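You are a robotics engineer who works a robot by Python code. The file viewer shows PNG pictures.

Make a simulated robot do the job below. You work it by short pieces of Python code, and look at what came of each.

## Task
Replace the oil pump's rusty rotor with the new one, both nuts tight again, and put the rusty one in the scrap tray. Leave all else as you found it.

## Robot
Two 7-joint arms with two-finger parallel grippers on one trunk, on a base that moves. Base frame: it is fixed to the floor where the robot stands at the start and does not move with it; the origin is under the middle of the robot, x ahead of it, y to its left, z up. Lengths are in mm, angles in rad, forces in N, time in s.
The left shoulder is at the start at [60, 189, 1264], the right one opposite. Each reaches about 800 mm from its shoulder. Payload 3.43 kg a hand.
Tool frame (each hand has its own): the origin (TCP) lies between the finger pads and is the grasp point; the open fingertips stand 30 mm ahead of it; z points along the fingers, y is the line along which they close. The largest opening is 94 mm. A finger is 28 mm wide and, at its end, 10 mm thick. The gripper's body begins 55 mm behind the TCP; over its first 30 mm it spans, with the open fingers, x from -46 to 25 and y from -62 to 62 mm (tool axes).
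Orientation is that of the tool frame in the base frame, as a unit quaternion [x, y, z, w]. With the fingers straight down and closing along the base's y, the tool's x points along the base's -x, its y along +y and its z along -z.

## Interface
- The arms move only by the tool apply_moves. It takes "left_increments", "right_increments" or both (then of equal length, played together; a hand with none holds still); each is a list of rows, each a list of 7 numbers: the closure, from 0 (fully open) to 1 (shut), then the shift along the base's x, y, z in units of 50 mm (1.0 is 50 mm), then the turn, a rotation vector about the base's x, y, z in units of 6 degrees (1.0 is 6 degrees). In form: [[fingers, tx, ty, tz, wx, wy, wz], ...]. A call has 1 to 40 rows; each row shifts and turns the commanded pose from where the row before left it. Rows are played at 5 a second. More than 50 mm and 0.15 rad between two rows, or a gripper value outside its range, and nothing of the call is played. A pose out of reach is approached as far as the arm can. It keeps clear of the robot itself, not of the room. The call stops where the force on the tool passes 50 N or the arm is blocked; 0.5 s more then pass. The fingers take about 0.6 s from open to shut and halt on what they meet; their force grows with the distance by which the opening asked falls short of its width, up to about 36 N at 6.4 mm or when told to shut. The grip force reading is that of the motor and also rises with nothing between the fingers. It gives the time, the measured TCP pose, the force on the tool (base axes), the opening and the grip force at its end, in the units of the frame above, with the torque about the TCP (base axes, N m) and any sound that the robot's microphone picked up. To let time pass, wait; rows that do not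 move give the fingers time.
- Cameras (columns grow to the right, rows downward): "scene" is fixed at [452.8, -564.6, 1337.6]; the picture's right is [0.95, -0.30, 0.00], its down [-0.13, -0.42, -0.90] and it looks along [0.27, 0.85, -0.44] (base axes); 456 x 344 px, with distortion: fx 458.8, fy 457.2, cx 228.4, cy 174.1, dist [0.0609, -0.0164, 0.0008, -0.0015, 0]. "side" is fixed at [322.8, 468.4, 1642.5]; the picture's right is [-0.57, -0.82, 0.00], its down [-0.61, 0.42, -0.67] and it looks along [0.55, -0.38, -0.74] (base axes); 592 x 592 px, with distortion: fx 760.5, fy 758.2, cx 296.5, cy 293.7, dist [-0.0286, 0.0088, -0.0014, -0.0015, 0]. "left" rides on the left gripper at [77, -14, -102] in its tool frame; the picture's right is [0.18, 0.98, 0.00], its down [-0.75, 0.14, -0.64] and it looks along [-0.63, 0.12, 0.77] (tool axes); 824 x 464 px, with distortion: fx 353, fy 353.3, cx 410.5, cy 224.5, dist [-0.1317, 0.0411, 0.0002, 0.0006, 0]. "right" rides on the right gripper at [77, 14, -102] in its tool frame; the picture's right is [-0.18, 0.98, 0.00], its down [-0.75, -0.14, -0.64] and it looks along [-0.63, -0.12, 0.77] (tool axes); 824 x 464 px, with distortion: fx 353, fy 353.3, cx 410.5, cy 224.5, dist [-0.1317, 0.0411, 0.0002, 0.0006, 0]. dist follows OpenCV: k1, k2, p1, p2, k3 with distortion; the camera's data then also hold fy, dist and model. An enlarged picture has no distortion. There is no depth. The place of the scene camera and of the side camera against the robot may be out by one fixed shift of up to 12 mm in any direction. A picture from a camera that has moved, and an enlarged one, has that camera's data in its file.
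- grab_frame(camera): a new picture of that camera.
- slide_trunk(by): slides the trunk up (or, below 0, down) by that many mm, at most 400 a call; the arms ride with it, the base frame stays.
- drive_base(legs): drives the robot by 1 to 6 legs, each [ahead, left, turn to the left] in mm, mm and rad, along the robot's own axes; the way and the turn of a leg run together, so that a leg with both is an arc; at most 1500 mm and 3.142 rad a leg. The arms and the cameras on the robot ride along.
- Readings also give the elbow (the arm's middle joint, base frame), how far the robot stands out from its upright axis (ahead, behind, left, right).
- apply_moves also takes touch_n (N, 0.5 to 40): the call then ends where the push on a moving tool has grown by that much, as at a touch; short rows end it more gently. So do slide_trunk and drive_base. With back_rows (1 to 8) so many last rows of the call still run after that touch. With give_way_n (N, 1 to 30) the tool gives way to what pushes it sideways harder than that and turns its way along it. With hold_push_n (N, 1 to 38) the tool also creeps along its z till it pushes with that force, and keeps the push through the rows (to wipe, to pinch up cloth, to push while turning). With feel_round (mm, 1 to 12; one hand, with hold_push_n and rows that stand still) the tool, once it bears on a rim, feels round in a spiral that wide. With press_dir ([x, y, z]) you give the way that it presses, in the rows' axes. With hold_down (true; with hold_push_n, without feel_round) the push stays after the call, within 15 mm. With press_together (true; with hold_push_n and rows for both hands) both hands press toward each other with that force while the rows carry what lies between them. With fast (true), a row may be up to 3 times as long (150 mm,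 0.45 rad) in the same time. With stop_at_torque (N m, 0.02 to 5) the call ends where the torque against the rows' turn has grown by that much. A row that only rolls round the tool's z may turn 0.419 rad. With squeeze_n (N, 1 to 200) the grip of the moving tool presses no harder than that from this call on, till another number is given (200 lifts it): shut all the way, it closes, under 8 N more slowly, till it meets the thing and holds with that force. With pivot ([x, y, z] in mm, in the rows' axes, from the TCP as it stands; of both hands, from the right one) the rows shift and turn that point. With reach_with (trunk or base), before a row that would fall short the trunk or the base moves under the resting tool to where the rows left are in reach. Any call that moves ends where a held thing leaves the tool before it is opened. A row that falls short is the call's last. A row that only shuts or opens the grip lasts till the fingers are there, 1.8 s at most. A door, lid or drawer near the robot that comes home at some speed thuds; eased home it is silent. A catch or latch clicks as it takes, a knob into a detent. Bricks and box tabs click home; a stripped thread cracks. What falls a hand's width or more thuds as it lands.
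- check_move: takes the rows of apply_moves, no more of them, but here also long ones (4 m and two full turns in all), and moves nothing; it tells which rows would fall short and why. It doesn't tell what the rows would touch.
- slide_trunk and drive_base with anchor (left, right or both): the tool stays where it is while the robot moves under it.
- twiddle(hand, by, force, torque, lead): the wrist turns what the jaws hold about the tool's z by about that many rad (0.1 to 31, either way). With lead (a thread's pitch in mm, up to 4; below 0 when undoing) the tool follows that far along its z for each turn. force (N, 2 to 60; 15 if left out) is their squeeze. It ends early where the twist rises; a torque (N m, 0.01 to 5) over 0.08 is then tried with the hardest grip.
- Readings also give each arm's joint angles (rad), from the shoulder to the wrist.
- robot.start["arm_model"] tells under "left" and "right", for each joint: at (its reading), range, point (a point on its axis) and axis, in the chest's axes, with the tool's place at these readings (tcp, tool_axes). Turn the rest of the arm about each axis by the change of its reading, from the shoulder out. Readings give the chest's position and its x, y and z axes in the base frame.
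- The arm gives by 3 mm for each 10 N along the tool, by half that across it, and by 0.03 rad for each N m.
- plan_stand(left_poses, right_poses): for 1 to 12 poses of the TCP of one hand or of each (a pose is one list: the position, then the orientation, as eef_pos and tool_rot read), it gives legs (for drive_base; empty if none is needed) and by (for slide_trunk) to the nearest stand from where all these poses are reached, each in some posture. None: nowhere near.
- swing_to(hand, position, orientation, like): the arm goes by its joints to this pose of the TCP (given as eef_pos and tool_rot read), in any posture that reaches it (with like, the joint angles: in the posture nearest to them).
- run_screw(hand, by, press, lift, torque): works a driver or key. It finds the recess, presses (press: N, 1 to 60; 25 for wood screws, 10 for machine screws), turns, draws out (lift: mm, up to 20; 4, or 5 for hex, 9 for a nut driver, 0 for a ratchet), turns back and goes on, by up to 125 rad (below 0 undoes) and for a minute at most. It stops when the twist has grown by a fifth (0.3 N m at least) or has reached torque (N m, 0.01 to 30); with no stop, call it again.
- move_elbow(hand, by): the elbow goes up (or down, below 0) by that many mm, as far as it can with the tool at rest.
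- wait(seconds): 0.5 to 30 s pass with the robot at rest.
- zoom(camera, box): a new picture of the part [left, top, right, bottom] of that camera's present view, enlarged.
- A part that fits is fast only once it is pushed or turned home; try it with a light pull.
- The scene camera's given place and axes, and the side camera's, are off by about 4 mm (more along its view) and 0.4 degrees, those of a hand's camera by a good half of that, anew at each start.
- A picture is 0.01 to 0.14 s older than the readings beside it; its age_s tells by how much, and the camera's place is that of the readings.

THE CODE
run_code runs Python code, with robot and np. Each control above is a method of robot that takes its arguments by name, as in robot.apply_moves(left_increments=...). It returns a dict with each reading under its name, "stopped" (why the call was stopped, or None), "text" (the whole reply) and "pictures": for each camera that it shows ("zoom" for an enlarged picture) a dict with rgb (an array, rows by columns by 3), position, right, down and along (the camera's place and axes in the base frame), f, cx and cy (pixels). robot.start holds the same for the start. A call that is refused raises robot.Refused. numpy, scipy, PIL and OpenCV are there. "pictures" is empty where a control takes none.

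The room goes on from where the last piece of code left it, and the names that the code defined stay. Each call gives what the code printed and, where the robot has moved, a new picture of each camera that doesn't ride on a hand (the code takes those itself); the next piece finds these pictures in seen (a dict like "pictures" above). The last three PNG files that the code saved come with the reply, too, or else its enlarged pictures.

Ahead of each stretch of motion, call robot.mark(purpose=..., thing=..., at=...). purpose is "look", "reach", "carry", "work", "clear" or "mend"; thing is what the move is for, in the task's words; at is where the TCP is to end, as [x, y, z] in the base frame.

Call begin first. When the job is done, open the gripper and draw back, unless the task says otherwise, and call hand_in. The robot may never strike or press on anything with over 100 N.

Request:
begin()

```text
The code runs in /workdir/runs/start0.
t: 0.0
left_eef_pos: [393.3, 127.5, 1084.5]
left_tool_rot: [0.0, 1.0, -0.001, -0.001]
left_ft_force: [0.4, 0.3, 0.1]
left_wrist_torque: [-0.03, 0.0, 0.0]
left_opening: 93.9
left_grasp_force: 0.1
left_joint angles: [-0.18, 0.316, 0.4, 1.934, 0.0, 0.492, 0.18]
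left_elbow: [235.9, 155.8, 1512.9]
right_eef_pos: [310.7, -160.2, 1128.4]
right_tool_rot: [0.0, 1.0, 0.0, -0.001]
right_ft_force: [0.1, -0.4, -0.3]
right_wrist_torque: [0.01, 0.0, 0.0]
right_opening: 93.7
right_grasp_force: 0.1
right_joint angles: [-0.112, -0.066, 0.496, 2.192, 0.0, 0.522, 0.113]
right_elbow: [145.8, -179.0, 1554.4]
trunk travel left (down, up): [-836.0, 154.0]
robot x, y, heading: [-2.7, -0.9, -0.0]
stands out: [442.0, 230.0, 265.0, 261.0]
chest position: [1.2, 0.3, 1264.0]
chest axes: [[1.0, 0.0, -0.0011], [0.0, 1.0, 0.0001], [0.0011, -0.0001, 1.0]]
at 0 s; pictures: scene, side
```

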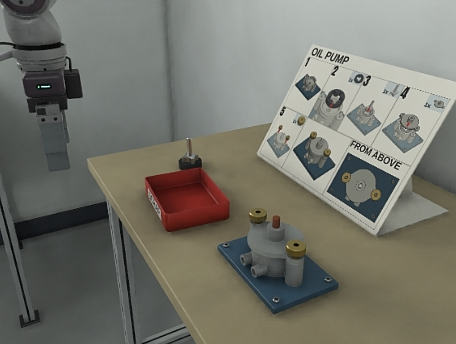

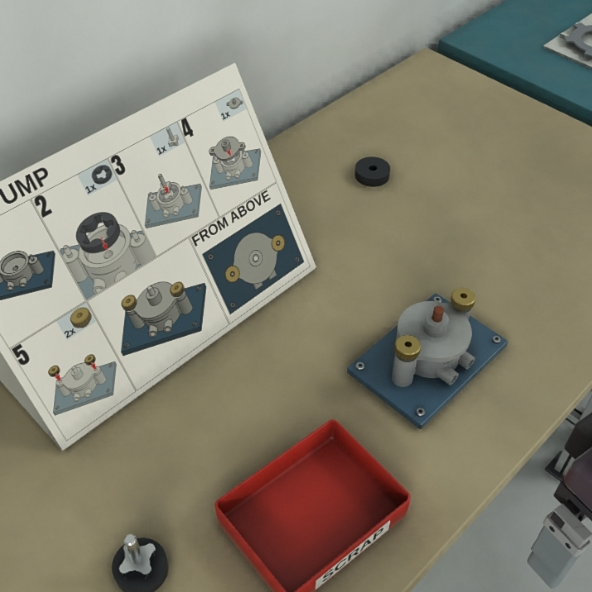

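```python
from PIL import Image
import cv2
print(robot.start.keys())
def save(p,name):
    Image.fromarray(p['rgb']).save(name)
z=robot.zoom(camera='scene',box=[250,35,456,240]); print(z['text']); p=z['pictures']['zoom']; print({k:v for k,v in p.items() if k!='rgb'}, p['rgb'].shape); save(p,'a.png')
z=robot.zoom(camera='side',box=[0,60,320,450]); save(z['pictures']['zoom'],'b.png')
z=robot.zoom(camera='side',box=[340,270,515,435]); save(z['pictures']['zoom'],'c.png')
print(robot.start['arm_model'])
```

```text
dict_keys(['stopped', 'text', 't', 'left_eef_pos', 'left_tool_rot', 'left_ft_force', 'left_wrist_torque', 'left_opening', 'left_grasp_force', 'left_joint angles', 'left_elbow', 'right_eef_pos', 'right_tool_rot', 'right_ft_force', 'right_wrist_torque', 'right_opening', 'right_grasp_force', 'right_joint angles', 'right_elbow', 'trunk travel left (down, up)', 'robot x, y, heading', 'stands out', 'chest position', 'chest axes', 'pictures', 'arm_model'])
1.69 times; it has an f, cx and cy of its own
{'position': array([ 452.8, -564.6, 1337.6]), 'right': array([ 0.9532, -0.3023,  0.    ]), 'down': array([-0.1337, -0.4216, -0.8969]), 'along': array([ 0.2711,  0.8549, -0.4423]), 'f': 776.4, 'cx': 69.5, 'cy': 235.0, 'age_s': 0.12} (347, 456, 3)
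{'left': {'at': [-0.18012, 0.31556, 0.40003, 1.93417, -0.00017, 0.49201, 0.18012], 'range': [[-2.25147, 2.25147], [-0.31416, 2.70526], [-0.45379, 1.65806], [0.03491, 2.56563], [-2.86234, 2.86234], [-2.00713, 0.95993], [-3.00197, 3.00197]], 'point': [[58.7, 189.0, -99.6], [58.6, 189.0, 0.4], [106.9, 180.2, 151.4], [235.0, 156.8, 248.6], [305.4, 144.0, 188.8], [391.0, 128.4, 26.8], [391.1, 128.4, -43.2]], 'axis': [[-0.0011, 0.0001, 1.0], [0.1792, 0.9838, 0.0001], [0.1792, 0.9838, 0.0001], [0.1792, 0.9838, 0.0001], [-0.4656, 0.0847, 0.8809], [0.1793, 0.9838, 0.0001], [-0.001, 0.0, 1.0]], 'slides': [False, False, False, False, False, False, False], 'tcp': [391.2, 128.4, -178.2], 'tool_axes': [[-1.0, 0.0001, -0.001], [0.0001, 1.0, 0.0], [0.001, 0.0, -1.0]]}, 'right': {'at': [-0.11257, -0.06685, 0.49567, 2.19178, -0.00035, 0.52116, 0.11275], 'range': [[-2.25147, 2.25147], [-0.31416, 2.70526], [-0.45379, 1.65806], [0.03491, 2.56563], [-2.86234, 2.86234], [-2.00713, 0.95993], [-3.00197, 3.00197]], 'point': [[58.7, -188.7, -99.5], [58.6, -188.7, 0.5], [47.9, -189.9, 158.9], [144.7, -178.9, 289.0], [217.4, -170.7, 231.2], [308.6, -160.4, 71.8], [308.7, -160.5, 1.8]], 'axis': [[0.0011, -0.0001, -1.0], [-0.1123, 0.9937, -0.0002], [-0.1123, 0.9937, -0.0002], [-0.1123, 0.9937, -0.0002], [0.4956, 0.0558, -0.8668], [-0.1126, 0.9936, -0.0004], [0.001, -0.0003, -1.0]], 'slides': [False, False, False, False, False, False, False], 'tcp': [308.8, -160.5, -133.2], 'tool_axes': [[-1.0, -0.0001, -0.001], [-0.0001, 1.0, -0.0003], [0.001, -0.0003, -1.0]]}}
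at 0 s; pictures: a.png, b.png, c.png
```

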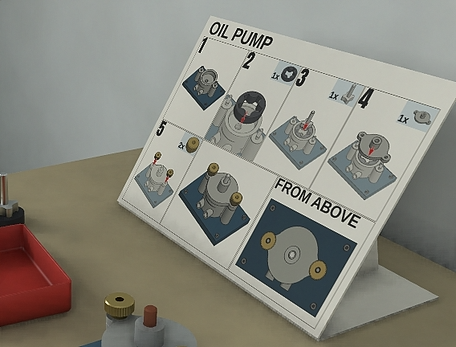

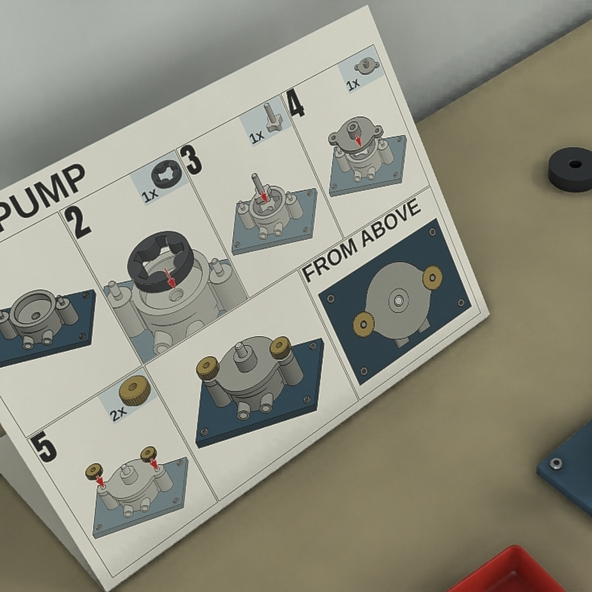

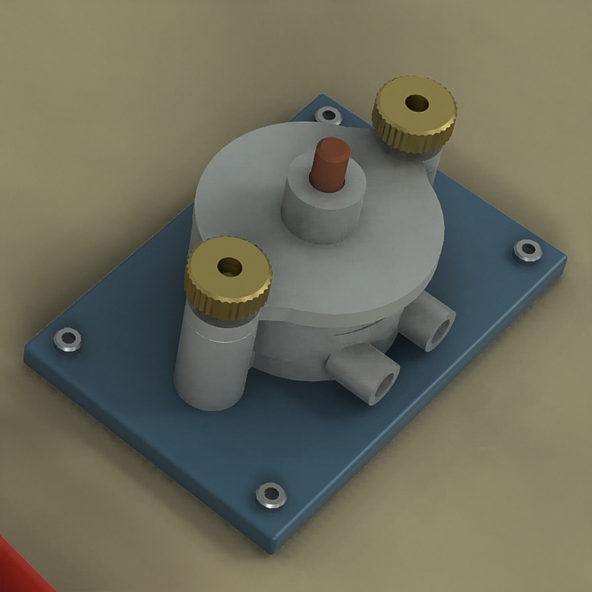

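```python
def Z(cam,box,name=None):
    z=robot.zoom(camera=cam,box=box); p=z['pictures']['zoom']
    if name: save(p,name)
    return p
Z('side',[45,155,175,300],'a.png')
Z('side',[135,85,275,235],'b.png')
Z('side',[110,195,310,360],'c.png')
```

```text
at 0 s; pictures: a.png, b.png, c.png
```

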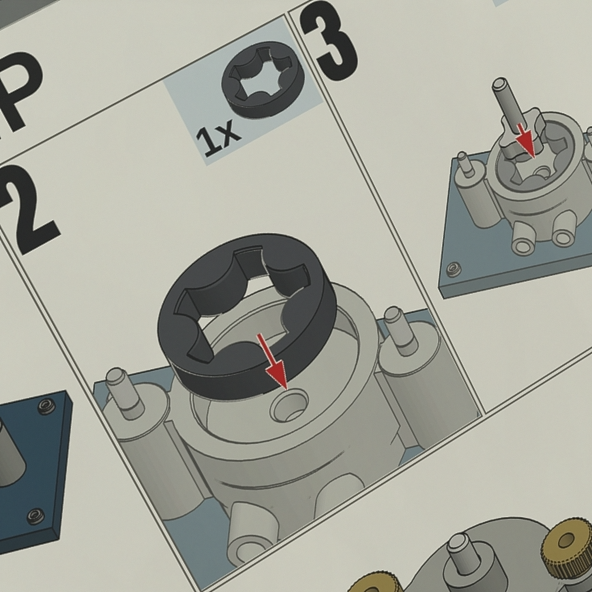

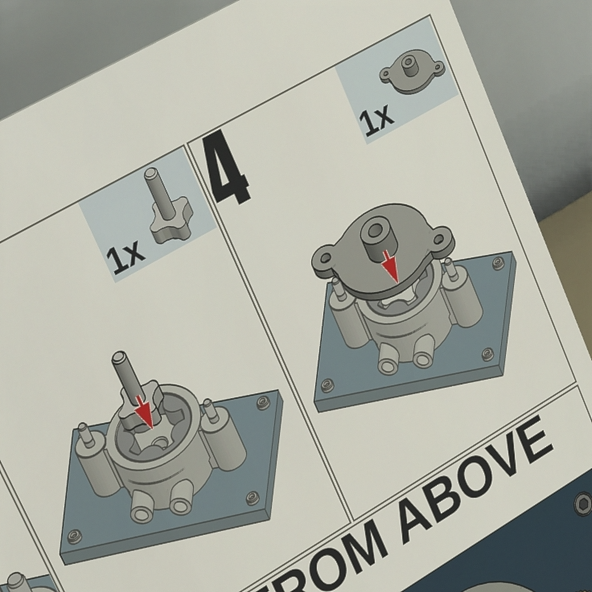

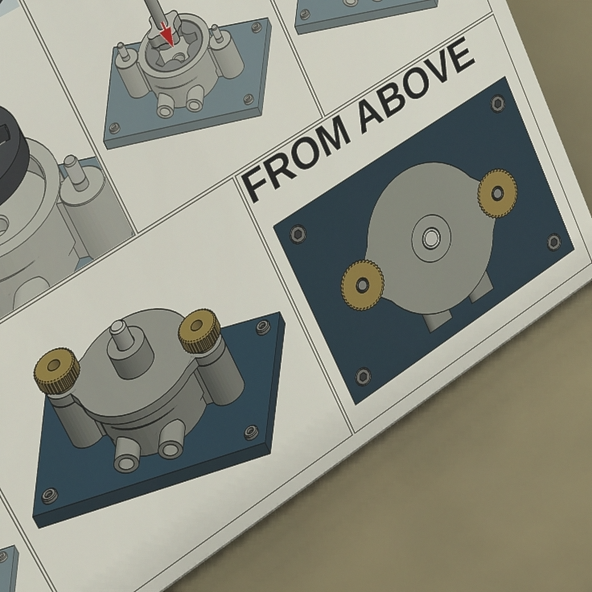

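```python
zs_new=Z('side',[90,492,190,592],'a.png')
zc_new=Z('scene',[150,120,230,180],'b.png')
zc_pump=Z('scene',[205,195,355,320],'c.png')
```

```text
at 0 s; pictures: a.png, b.png, c.png
```

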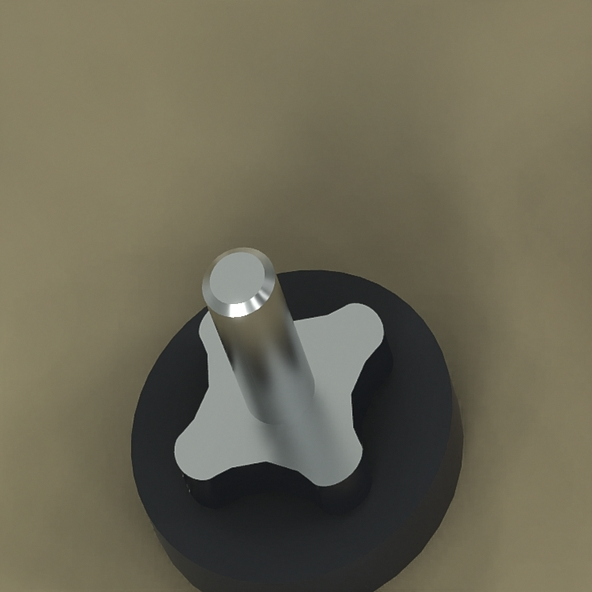

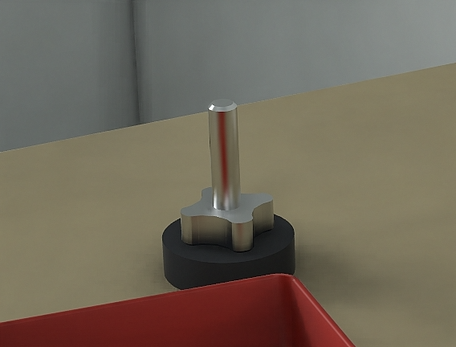

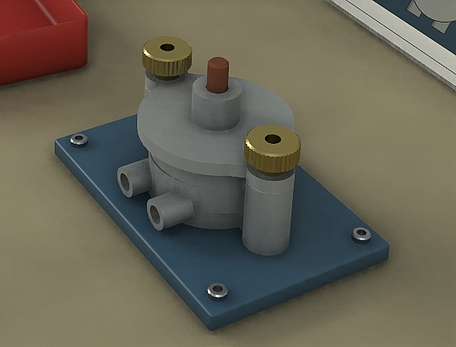

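```python
zs_p=Z('side',[385,278,485,378],'a.png')
zc_p=Z('scene',[236,198,320,262],'b.png')
zs_st=Z('side',[325,125,425,225],'c.png')
for p in (zs_p,zc_p): print({k:v for k,v in p.items() if k!='rgb'}, p['rgb'].shape)
print({k:{a:b for a,b in v.items() if a!='rgb'} for k,v in robot.start['pictures'].items()})
```

```text
{'position': array([ 322.8,  468.4, 1642.5]), 'right': array([-0.5682, -0.8229,  0.    ]), 'down': array([-0.6121,  0.4226, -0.6684]), 'along': array([ 0.5501, -0.3798, -0.7438]), 'f': 4472.1, 'cx': -520.6, 'cy': 92.6, 'age_s': 0.125} (592, 592, 3)
{'position': array([ 452.8, -564.6, 1337.6]), 'right': array([ 0.9532, -0.3023,  0.    ]), 'down': array([-0.1337, -0.4216, -0.8969]), 'along': array([ 0.2711,  0.8549, -0.4423]), 'f': 2483.1, 'cx': -40.2, 'cy': -129.4, 'age_s': 0.12} (347, 456, 3)
{'scene': {'position': array([ 452.8, -564.6, 1337.6]), 'right': array([ 0.9532, -0.3023,  0.    ]), 'down': array([-0.1337, -0.4216, -0.8969]), 'along': array([ 0.2711,  0.8549, -0.4423]), 'f': 458.8, 'cx': 228.4, 'cy': 174.1, 'fy': 457.2, 'dist': array([ 0.0609, -0.0164,  0.0008, -0.0015,  0.    ]), 'model': 'radial', 'age_s': 0.12}, 'right': {'position': array([ 233.4, -145.4, 1231.3]), 'right': array([ 1.837e-01,  9.830e-01, -6.000e-04]), 'down': array([ 0.7541, -0.1406,  0.6416]), 'along': array([ 0.6305, -0.1183, -0.767 ]), 'f': 353.0, 'cx': 410.5, 'cy': 224.5, 'fy': 353.3, 'dist': array([-0.1317,  0.0411,  0.0002,  0.0006,  0.    ]), 'model': 'radial', 'age_s': 0.134}, 'left': {'position': array([ 317.9,  112.7, 1186.7]), 'right': array([-1.852e-01,  9.827e-01,  1.000e-04]), 'down': array([0.7544, 0.1421, 0.6408]), 'along': array([ 0.6297,  0.1188, -0.7677]), 'f': 353.0, 'cx': 410.5, 'cy': 224.5, 'fy': 353.3, 'dist': array([-0.1317,  0.0411,  0.0002,  0.0006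,  0.    ]), 'model': 'radial', 'age_s': 0.125}, 'side': {'position': array([ 322.8,  468.4, 1642.5]), 'right': array([-0.5682, -0.8229,  0.    ]), 'down': array([-0.6121,  0.4226, -0.6684]), 'along': array([ 0.5501, -0.3798, -0.7438]), 'f': 760.5, 'cx': 296.5, 'cy': 293.7, 'fy': 758.2, 'dist': array([-0.0286,  0.0088, -0.0014, -0.0015,  0.    ]), 'model': 'radial', 'age_s': 0.125}}
at 0 s; pictures: a.png, b.png, c.png
```

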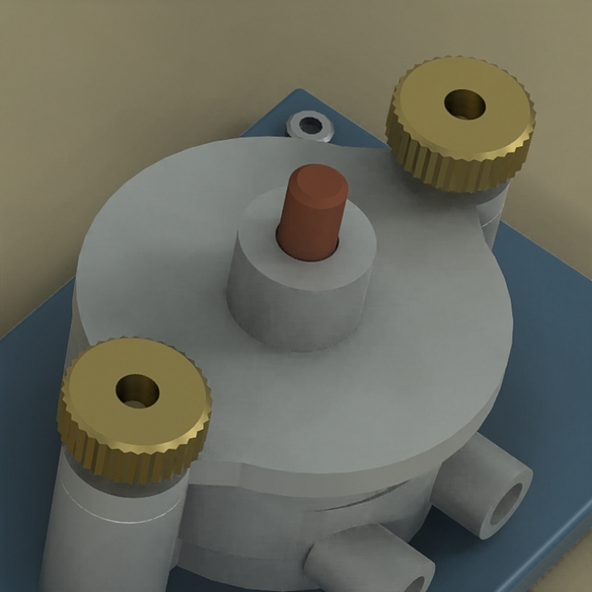

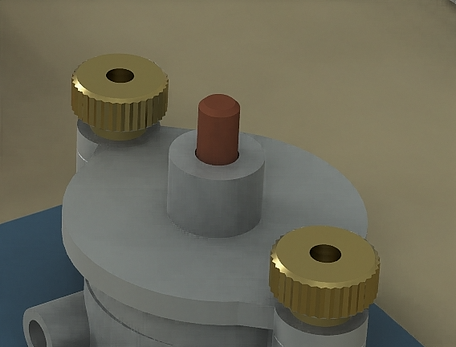

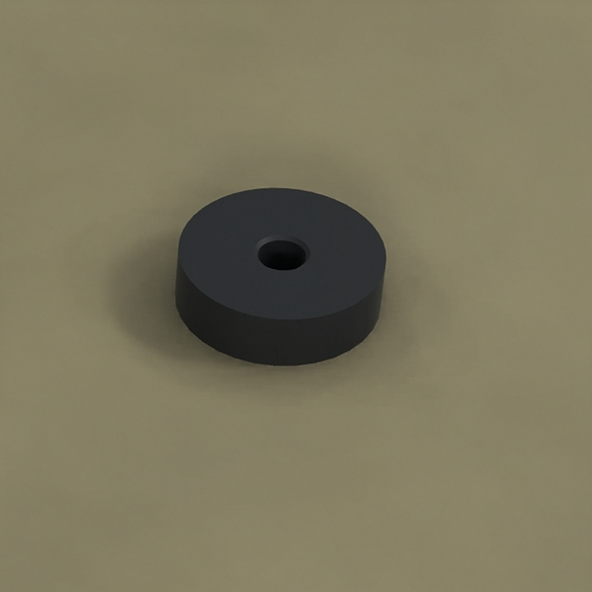

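```python
np.set_printoptions(precision=2,suppress=True,linewidth=150)
from scipy.spatial.transform import Rotation as R
def ray(p,u,v):
    fx=p['f']; fy=p.get('fy',fx)
    if 'dist' in p and p['dist'] is not None:
        K=np.array([[fx,0,p['cx']],[0,fy,p['cy']],[0,0,1]])
        x,y=cv2.undistortPointsIter(np.array([[[u,v]]],float),K,np.array(p['dist'],float),None,None,(3,100,1e-10))[0,0]
    else: x,y=(u-p['cx'])/fx,(v-p['cy'])/fy
    d=np.array(p['along'])+x*np.array(p['right'])+y*np.array(p['down'])
    return np.array(p['position'],float),d/np.linalg.norm(d)
def proj(p,X):
    X=np.atleast_2d(X)-np.array(p['position'])
    c=np.stack([X@p['right'],X@p['down'],X@p['along']],1)
    fx=p['f']; fy=p.get('fy',fx)
    K=np.array([[fx,0,p['cx']],[0,fy,p['cy']],[0,0,1]])
    d=np.array(p['dist'],float) if 'dist' in p else np.zeros(5)
    return cv2.projectPoints(c,np.zeros(3),np.zeros(3),K,d)[0][:,0]
def tri(*obs):
    A=np.zeros((3,3));b=np.zeros(3);rs=[]
    for p,u,v in obs:
        o,d=ray(p,u,v);M=np.eye(3)-np.outer(d,d);A+=M;b+=M@o;rs.append((o,M))
    X=np.linalg.solve(A,b)
    return X,[round(float(np.linalg.norm(M@(X-o))),2) for o,M in rs]
def onz(p,u,v,z):
    o,d=ray(p,u,v);return o+d*(z-o[2])/d[2]
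zs_pump=Z('side',[340,270,515,435])
pts={'nutL':((zs_p,137,391),(zc_p,119.5,75.5)),'nutR':((zs_p,464.5,105),(zc_p,325.5,253)),'shaft':((zs_p,318,182),(zc_p,218.5,101)),
'boss':((zs_p,307,237),(zc_p,216.5,154)),
'new':((zs_new,238,277),(zc_new,222.5,103)),
'scrA':((zs_pump,271,494),(zc_pump,79,138)),'scrB':((zs_pump,528,249),(zc_pump,217,289)),'scrC':((zs_pump,329,115),(zc_pump,361,233)),
'cornA':((zs_pump,274,541),(zc_pump,55,140)),'cornB':((zs_pump,567,257),(zc_pump,211,317)),'cornC':((zs_pump,323,94),(zc_pump,389,243)),
}
for k,o in pts.items(): print(k,*tri(*o))
S=robot.start['pictures']
print('tray',tri((S['side'],332,420),(S['scene'],230,203)),tri((S['side'],410,497),(S['scene'],164,212)),tri((S['side'],216,502),(S['scene'],200,168)))
save(S['left'],'a.png');save(S['right'],'b.png')
```

```text
nutL [699.86  48.98 942.35] [0.88, 0.88]
nutR [719.48 -56.93 942.57] [0.53, 0.53]
shaft [709.51  -3.66 962.1 ] [0.76, 0.76]
boss [709.65  -4.15 944.39] [0.85, 0.85]
new [670.4  423.26 937.38] [1.47, 1.47]
scrA [648.89  63.86 877.38] [0.63, 0.63]
scrB [676.9  -89.15 877.9 ] [0.6, 0.6]
scrC [770.87 -71.87 878.52] [0.78, 0.78]
cornA [635.84  73.08 872.37] [0.45, 0.45]
cornB [ 668.08 -102.45  872.76] [0.48, 0.48]
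cornC [783.57 -80.37 874.7 ] [0.31, 0.31]
tray (array([688.59, 165.71, 897.55]), [1.08, 1.08]) (array([560.43, 157.87, 905.45]), [1.68, 1.68]) (array([672.37, 328.11, 901.79]), [2.63, 2.63])
at 0 s; pictures: a.png, b.png
```

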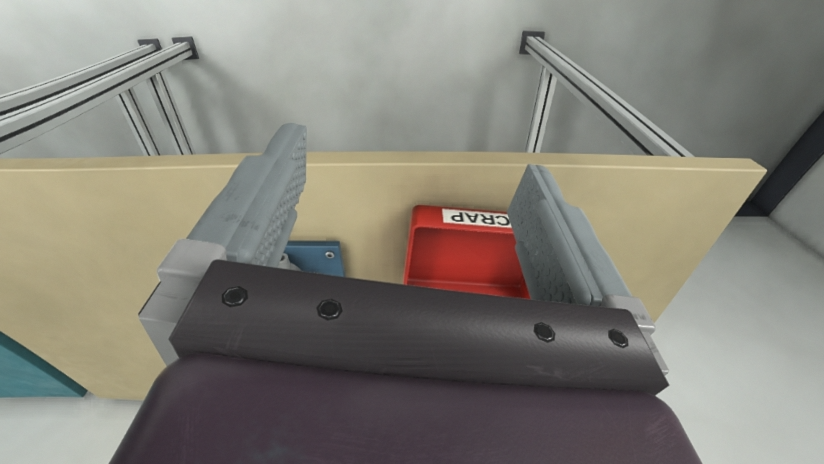

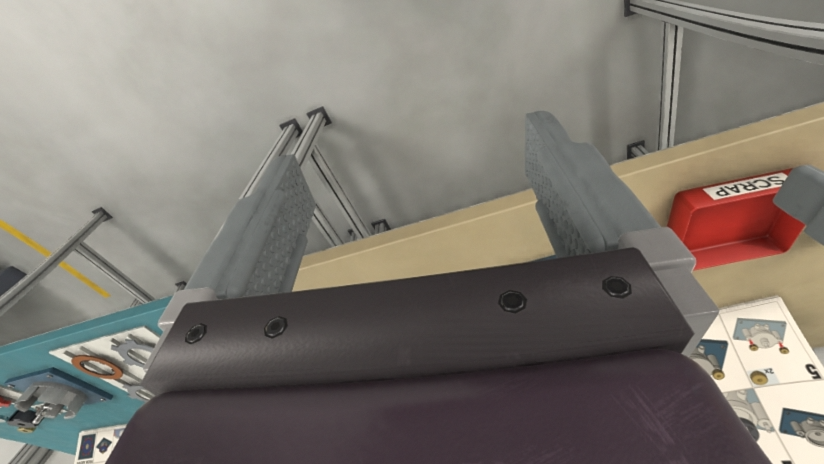

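```python
zs_f=Z('side',[492,492,592,592],'a.png')
zc_f=Z('scene',[0,95,110,180],'b.png')
zc_t=Z('scene',[135,155,245,240],'c.png')
print('tablecorner',tri((S['left'],766,170),(S['scene'],87,159)))
for z in (860,865):
    print(z,onz(S['scene'],87,159,z),onz(S['scene'],200,343,z),onz(S['side'],591,381,z),onz(S['side'],405,590,z),onz(S['side'],430,48,z))
    print(' sheet',onz(S['side'],63,449,z),onz(S['side'],315,267,z),onz(S['scene'],257,155,z),onz(S['scene'],376,236,z))
    print(' stand',onz(zs_st,282,253,z+14))
print('sheet top',tri((S['side'],235,63),(S['scene'],457,82)))
print('plate bottom',tri((zs_pump,274,556),(zc_pump,56,153)),tri((zs_pump,565,270),(zc_pump,211,332)))
q=[0,1,0,0]
def Q(yaw): return (R.from_euler('z',yaw,degrees=True)*R.from_quat([0,1,0,0])).as_quat().tolist()
r=robot.plan_stand(left_poses=[[710,-4,960]+q,[710,-4,1060]+q,[670,423,940]+q,[670,423,1040]+q,[620,240,930]+q],right_poses=[[700,49,957]+q,[720,-57,957]+q,[700,49,1040]+q,[660,-170,895]+q,[660,-230,1040]+q])
print(r)
```

```text
tablecorner (array([432.61, 576.27, 846.75]), [1.24, 1.24])
860 [434.   547.59 860.  ] [ 554.36 -118.97  860.  ] [ 568.16 -152.3   860.  ] [499.62 210.48 860.  ] [1286.9  -515.66  860.  ]
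 sheet [854.75 433.32 860.  ] [928.83  17.86 860.  ] [849.32 442.52 860.  ] [926.27  30.64 860.  ]
 stand [1045.37 -178.69  874.  ]
865 [434.2  535.94 865.  ] [ 553.29 -123.63  865.  ] [ 566.6  -148.33  865.  ] [498.49 212.12 865.  ] [1280.74 -509.37  865.  ]
 sheet [851.35 433.54 865.  ] [924.96  20.74 865.  ] [845.17 431.97 865.  ] [921.32  24.41 865.  ]
 stand [1040.67 -174.48  879.  ]
sheet top (array([1055.28,   54.38, 1133.24]), [3.04, 3.04])
plate bottom (array([635.62,  72.15, 862.85]), [0.09, 0.09]) (array([ 667.94, -103.81,  863.87]), [0.48, 0.48])
{'stopped': None, 'text': 'legs: [[300.0, 75.0, 0.0]]\nby: 0.0', 'legs': [[300.0, 75.0, 0.0]], 'by': 0.0, 'pictures': {}}
at 0 s; pictures: scene, side, a.png, b.png, c.png
```

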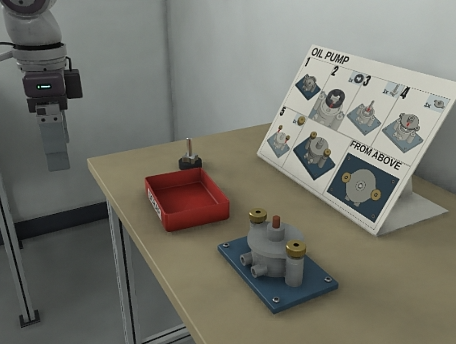

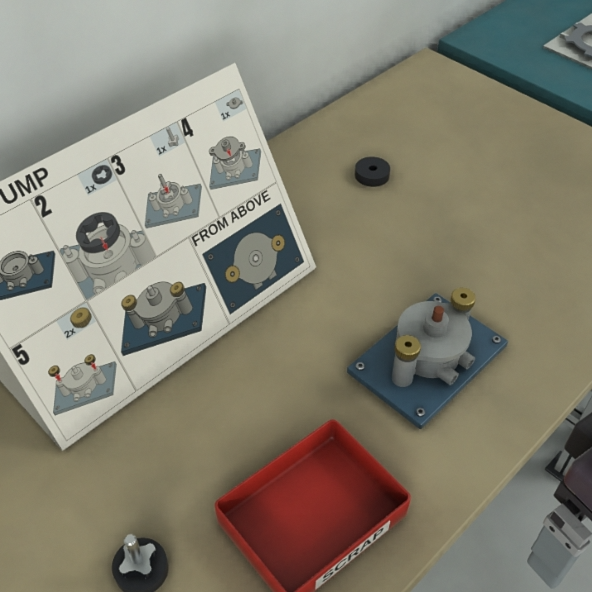

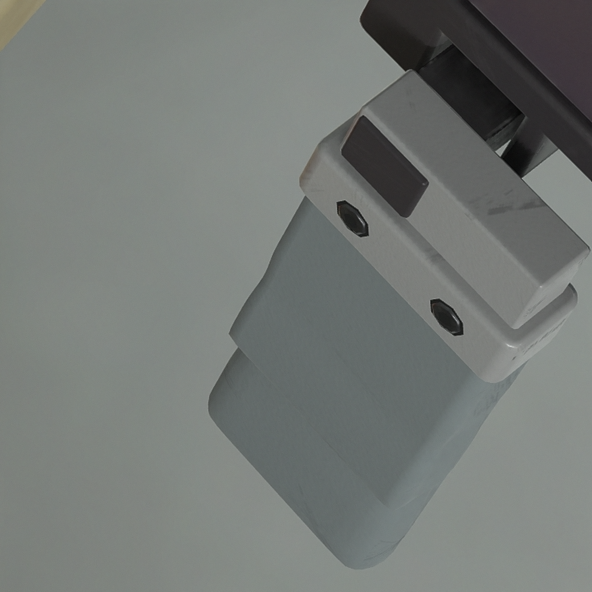

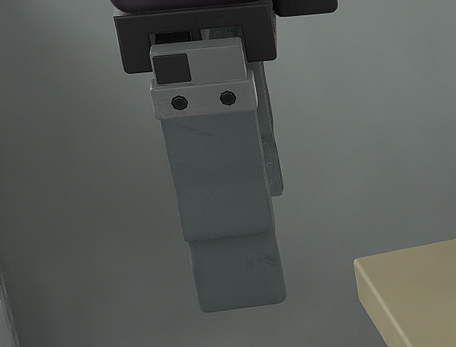

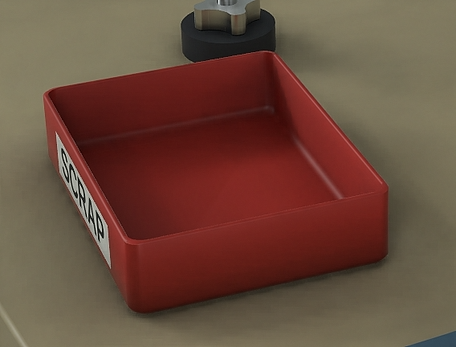

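```python
def tool(st,h):
    return np.array(st[h+'_eef_pos'],float),R.from_quat(st[h+'_tool_rot'])
def fingerpts(st,h):
    P,Rr=tool(st,h);o=st[h+'_opening']/2
    return np.array([P+Rr.apply([x,s*(o+t),30]) for s in(-1,1) for x,t in((-14,0),(14,0),(14,10),(-14,10))])
def overlay(p,X,name,scale=1,col=(255,0,0),r=2):
    im=cv2.resize(p['rgb'].copy(),None,fx=scale,fy=scale,interpolation=cv2.INTER_CUBIC)
    for u,v in proj(p,X):
        if abs(u)<5000 and abs(v)<5000: cv2.circle(im,(int(round((u+.5)*scale-.5)),int(round((v+.5)*scale-.5))),r,col,-1)
    Image.fromarray(im).save(name)
st=robot.start
for h in('left','right'):
    F=fingerpts(st,h);print(h,proj(zs_f,F),proj(zc_f,F))
F=np.vstack([fingerpts(st,'left'),fingerpts(st,'right')])
overlay(zs_f,F,'a.png');overlay(zc_f,F,'b.png');overlay(S['right'],F,'c.png')
for L,Rp in ((None,[[700,49,957]+q,[720,-57,957]+q,[700,49,1040]+q,[660,-170,895]+q]),([[710,-4,960]+q,[710,-4,1060]+q,[670,423,940]+q,[670,423,1040]+q],None)):
    print(robot.plan_stand(**({'left_poses':L} if L else {'right_poses':Rp}))['text'])
```

```text
left [[752.    78.55]
 [912.74 231.41]
 [958.54 192.9 ]
 [797.64  41.89]
 [295.08 445.48]
 [453.5  617.46]
 [401.25 661.38]
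 [243.19 487.15]] [[254.7  288.74]
 [170.65 298.9 ]
 [169.4  310.74]
 [254.56 300.31]
 [255.85 193.11]
 [180.98 201.17]
 [181.95 192.  ]
 [255.96 184.12]]
right [[2542.27 -643.8 ]
 [2738.01 -515.56]
 [2770.91 -547.8 ]
 [2575.53 -674.56]
 [2211.05 -337.46]
 [2409.81 -194.01]
 [2372.52 -157.47]
 [2173.47 -302.7 ]] [[-218.49  725.81]
 [-377.79  752.89]
 [-393.02  785.03]
 [-229.71  756.65]
 [-133.77  492.91]
 [-263.23  511.22]
 [-253.37  490.42]
 [-126.45  472.79]]
legs: [[225.0, 75.0, 0.0]]
by: 0.0
legs: [[225.0, 0.0, 0.0]]
by: 0.0
at 0 s; pictures: scene, side, a.png, b.png, c.png
```

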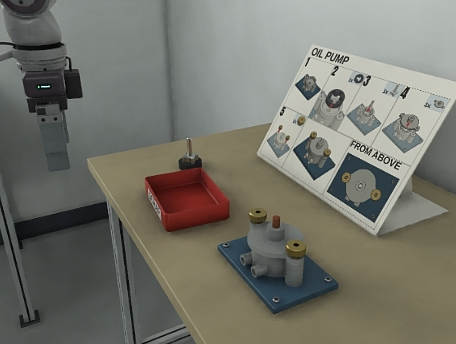

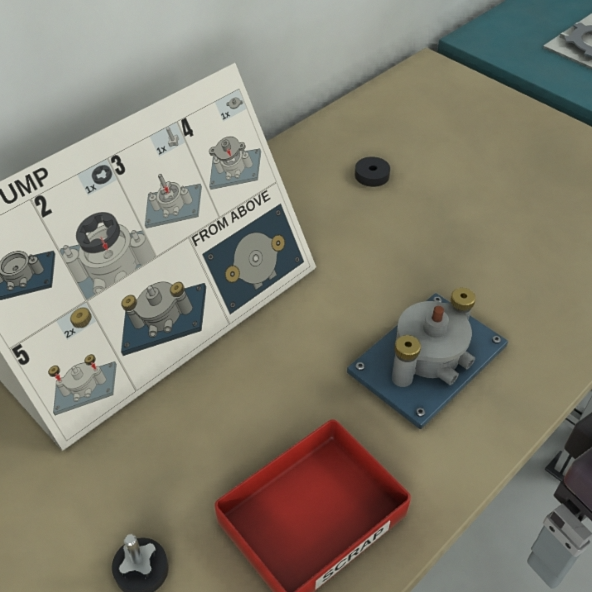

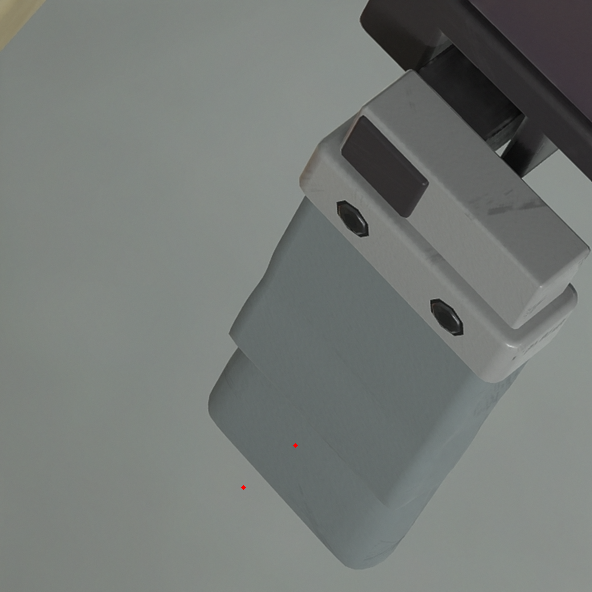

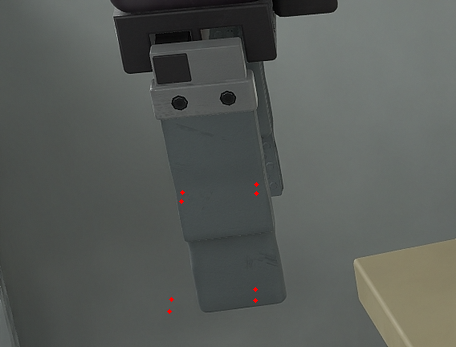

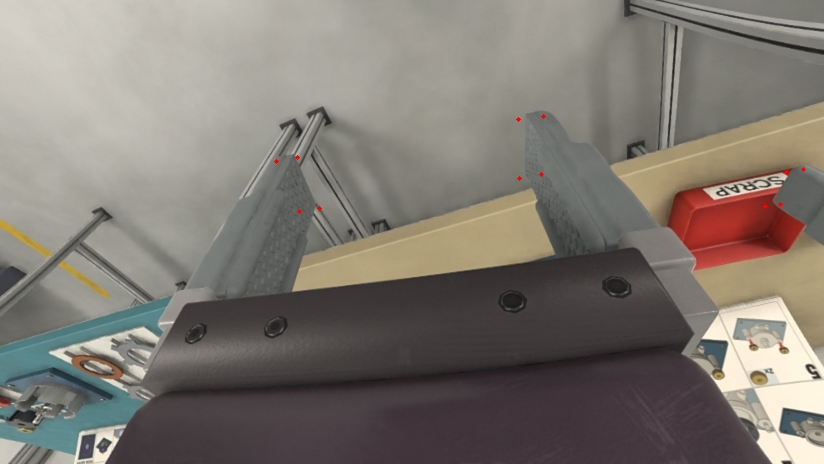

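```python
robot.mark(purpose='reach',thing='oil pump',at=[628,157,1084])
st=robot.drive_base(legs=[[238,30,0]])
print(st['text'])
pl=robot.grab_frame(camera='left')['pictures']['left'];save(pl,'a.png')
pr=robot.grab_frame(camera='right')['pictures']['right'];save(pr,'b.png')
```

```text
t: 2.4
left_eef_pos: [624.2, 158.1, 1083.2]
left_tool_rot: [0.001, 1.0, -0.001, -0.001]
left_ft_force: [-0.5, -0.1, 0.2]
left_wrist_torque: [0.02, 0.01, -0.01]
left_opening: 93.9
left_grasp_force: 0.1
left_joint angles: [-0.18, 0.314, 0.4, 1.936, 0.0, 0.494, 0.18]
left_elbow: [470.0, 188.8, 1513.2]
right_eef_pos: [540.5, -130.7, 1129.3]
right_tool_rot: [0.001, 1.0, 0.0, -0.001]
right_ft_force: [-0.5, -1.0, 0.1]
right_wrist_torque: [0.0, -0.03, 0.01]
right_opening: 93.7
right_grasp_force: 0.0
right_joint angles: [-0.113, -0.068, 0.496, 2.192, 0.0, 0.522, 0.113]
right_elbow: [375.7, -150.1, 1553.3]
trunk travel left (down, up): [-836.0, 154.0]
robot x, y, heading: [228.2, 34.3, -0.001]
stands out: [441.0, 257.0, 265.0, 261.0]
chest position: [231.1, 29.7, 1262.8]
chest axes: [[1.0, -0.0013, -0.0009], [0.0013, 1.0, 0.0001], [0.0009, -0.0001, 1.0]]
at 2 s; pictures: scene, side, a.png, b.png
```

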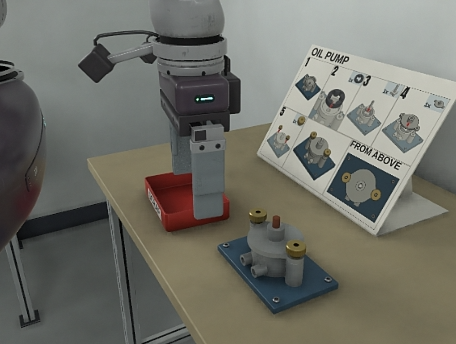

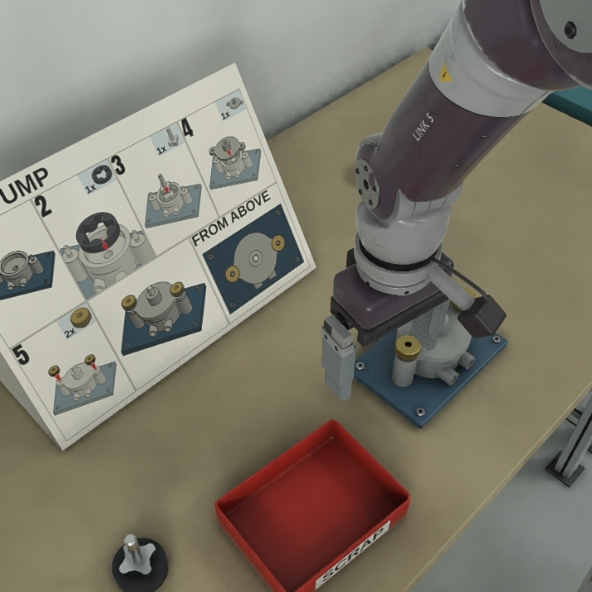

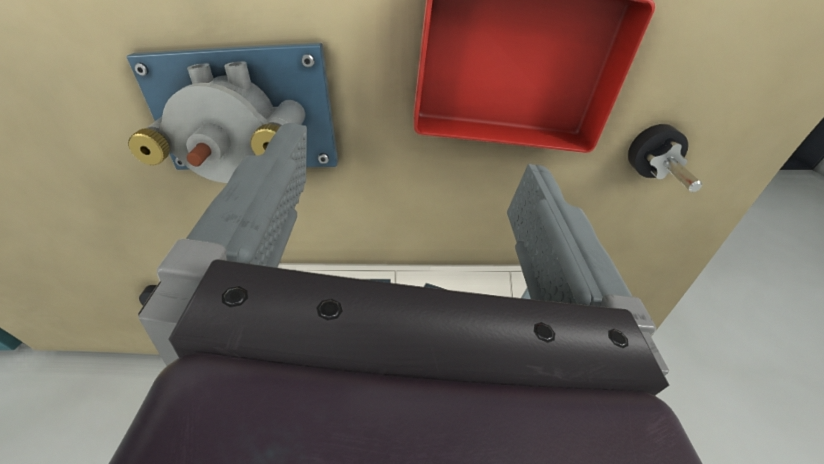

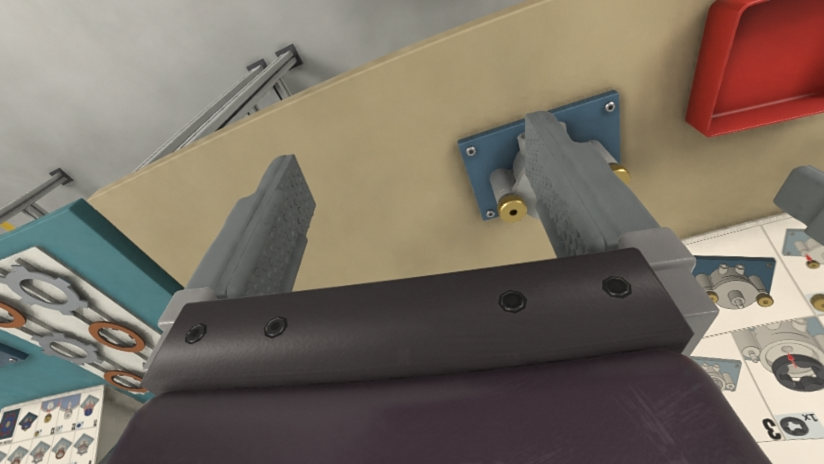

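```python
st1=st
zl1=Z('left',[115,35,365,185],'a.png')
zr1=Z('right',[425,85,670,225],'b.png')
zl1n=Z('left',[595,115,745,200],'c.png')
print(tri((pl,145,150),(pr,513,212)),tri((pl,141,70),(pr,471,151)),tri((pl,308,61),(pr,610,106)))
print({k:v for k,v in zl1.items() if k!='rgb'})
```

```text
(array([711.5 , -50.87, 935.46]), [1.74, 1.74]) (array([669.05, -83.9 , 867.79]), [2.59, 2.59]) (array([638.86,  71.94, 869.59]), [3.1, 3.1])
{'position': array([ 547.9,  143.8, 1186.2]), 'right': array([-0.18,  0.98,  0.  ]), 'down': array([0.76, 0.14, 0.64]), 'along': array([ 0.63,  0.12, -0.77]), 'f': 949.2, 'cx': 915.6, 'cy': 566.5, 'age_s': 0.136}
at 2 s; pictures: a.png, b.png, c.png
```

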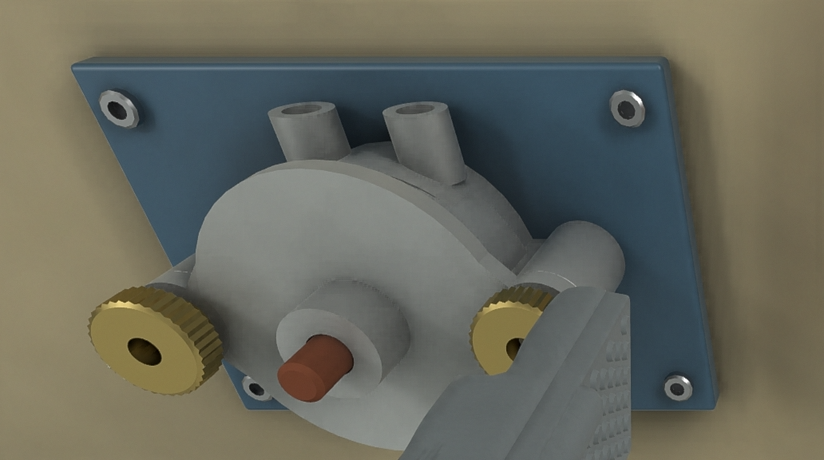

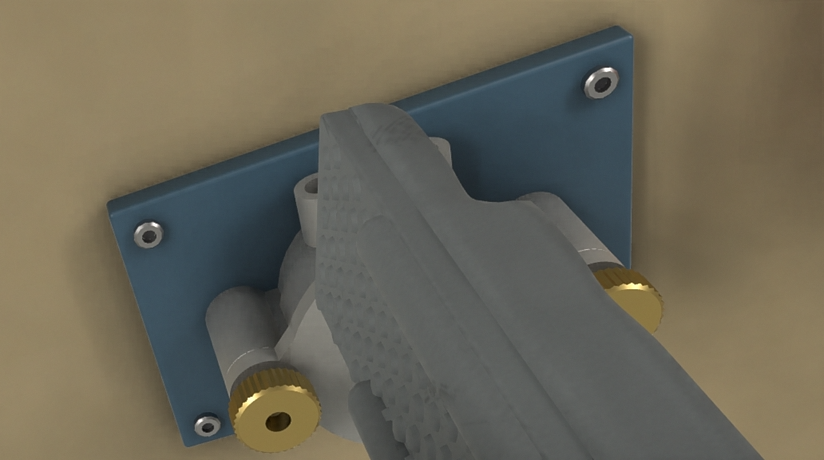

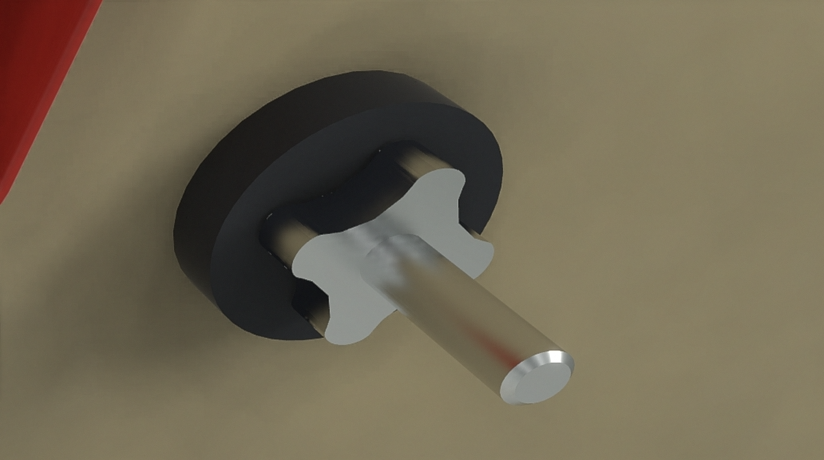

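```python
zl_fa=Z('left',[190,110,400,228],'a.png')
zl_fb=Z('left',[440,150,650,268],'b.png')
zc_f1=Z('scene',[125,115,275,228],'c.png')
for p in (zl_fa,zl_fb,zc_f1): print(proj(p,fingerpts(st,'left')))
```

```text
[[ 456.31  267.39]
 [ 452.53   45.8 ]
 [ 355.69   29.07]
 [ 370.61  254.3 ]
 [1200.95  381.06]
 [1285.91  189.7 ]
 [1367.3   203.75]
 [1274.37  392.26]]
[[-512.96  111.72]
 [-516.73 -109.58]
 [-613.44 -126.28]
 [-598.54   98.66]
 [ 230.7   225.24]
 [ 315.55   34.13]
 [ 396.84   48.17]
 [ 304.03  236.44]]
[[262.62  79.93]
 [212.02  85.78]
 [216.53  92.64]
 [267.67  86.65]
 [220.26  23.53]
 [174.19  28.3 ]
 [170.59  22.83]
 [216.22  18.16]]
at 2 s; pictures: a.png, b.png, c.png
```

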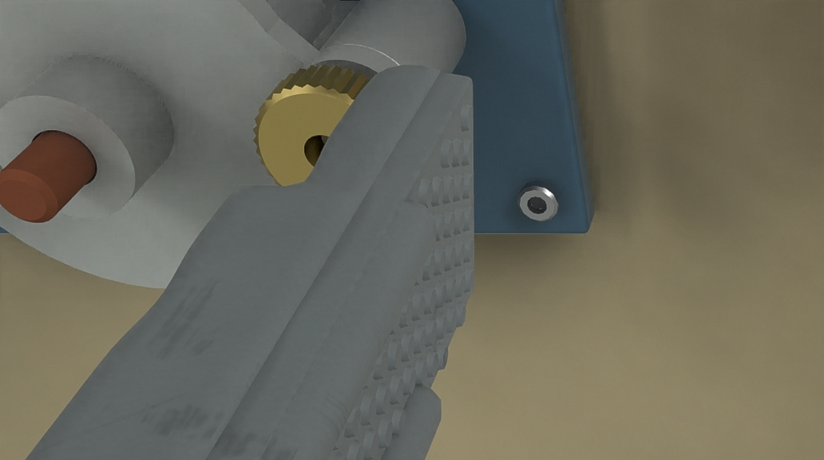

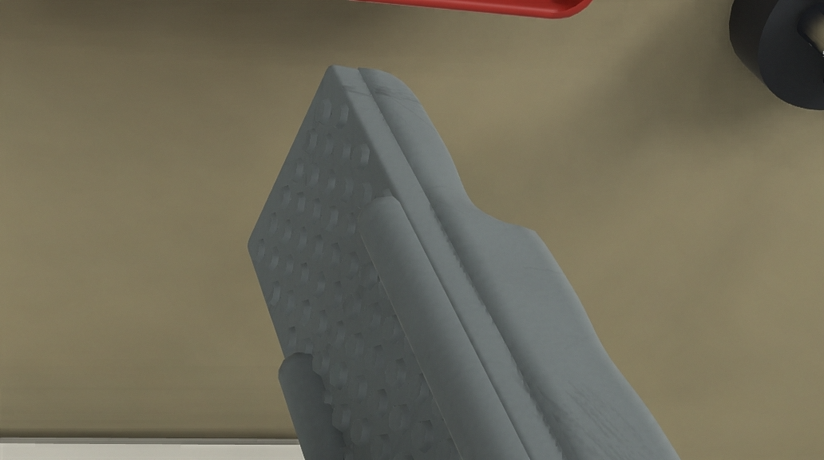

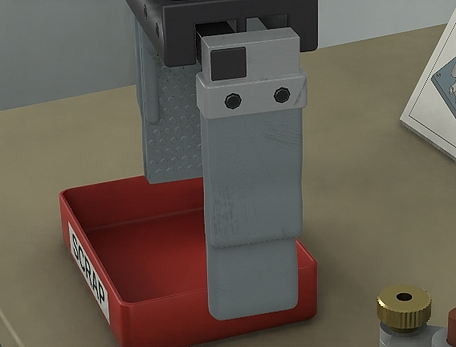

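```python
zr_fa=Z('right',[190,140,400,258],'a.png')
zr_fb=Z('right',[440,100,650,218],'b.png')
zs_f1=Z('side',[300,305,400,405],'c.png')
for p in (zr_fa,zr_fb,zc_f1): print(proj(p,fingerpts(st,'right')))
print(proj(zs_f1,fingerpts(st,'left')))
```

```text
[[ 519.16  273.08]
 [ 432.89   81.19]
 [ 350.76   95.49]
 [ 445.1   284.5 ]
 [1268.37  157.57]
 [1271.61  -64.78]
 [1369.24  -81.77]
 [1354.75  144.26]]
[[-442.84  427.47]
 [-527.46  239.27]
 [-608.01  253.29]
 [-515.48  438.67]
 [ 291.97  314.19]
 [ 295.15   96.11]
 [ 390.9    79.44]
 [ 376.68  301.13]]
[[253.06 292.94]
 [170.16 306.04]
 [176.8  321.61]
 [261.15 308.  ]
 [189.65 174.82]
 [118.24 184.3 ]
 [113.6  173.43]
 [183.97 164.24]]
[[668.92 231.8 ]
 [780.56 342.92]
 [826.63 315.08]
 [714.6  205.09]
 [216.37 496.39]
 [323.64 619.04]
 [272.23 650.11]
 [165.51 526.13]]
at 2 s; pictures: a.png, b.png, c.png
```

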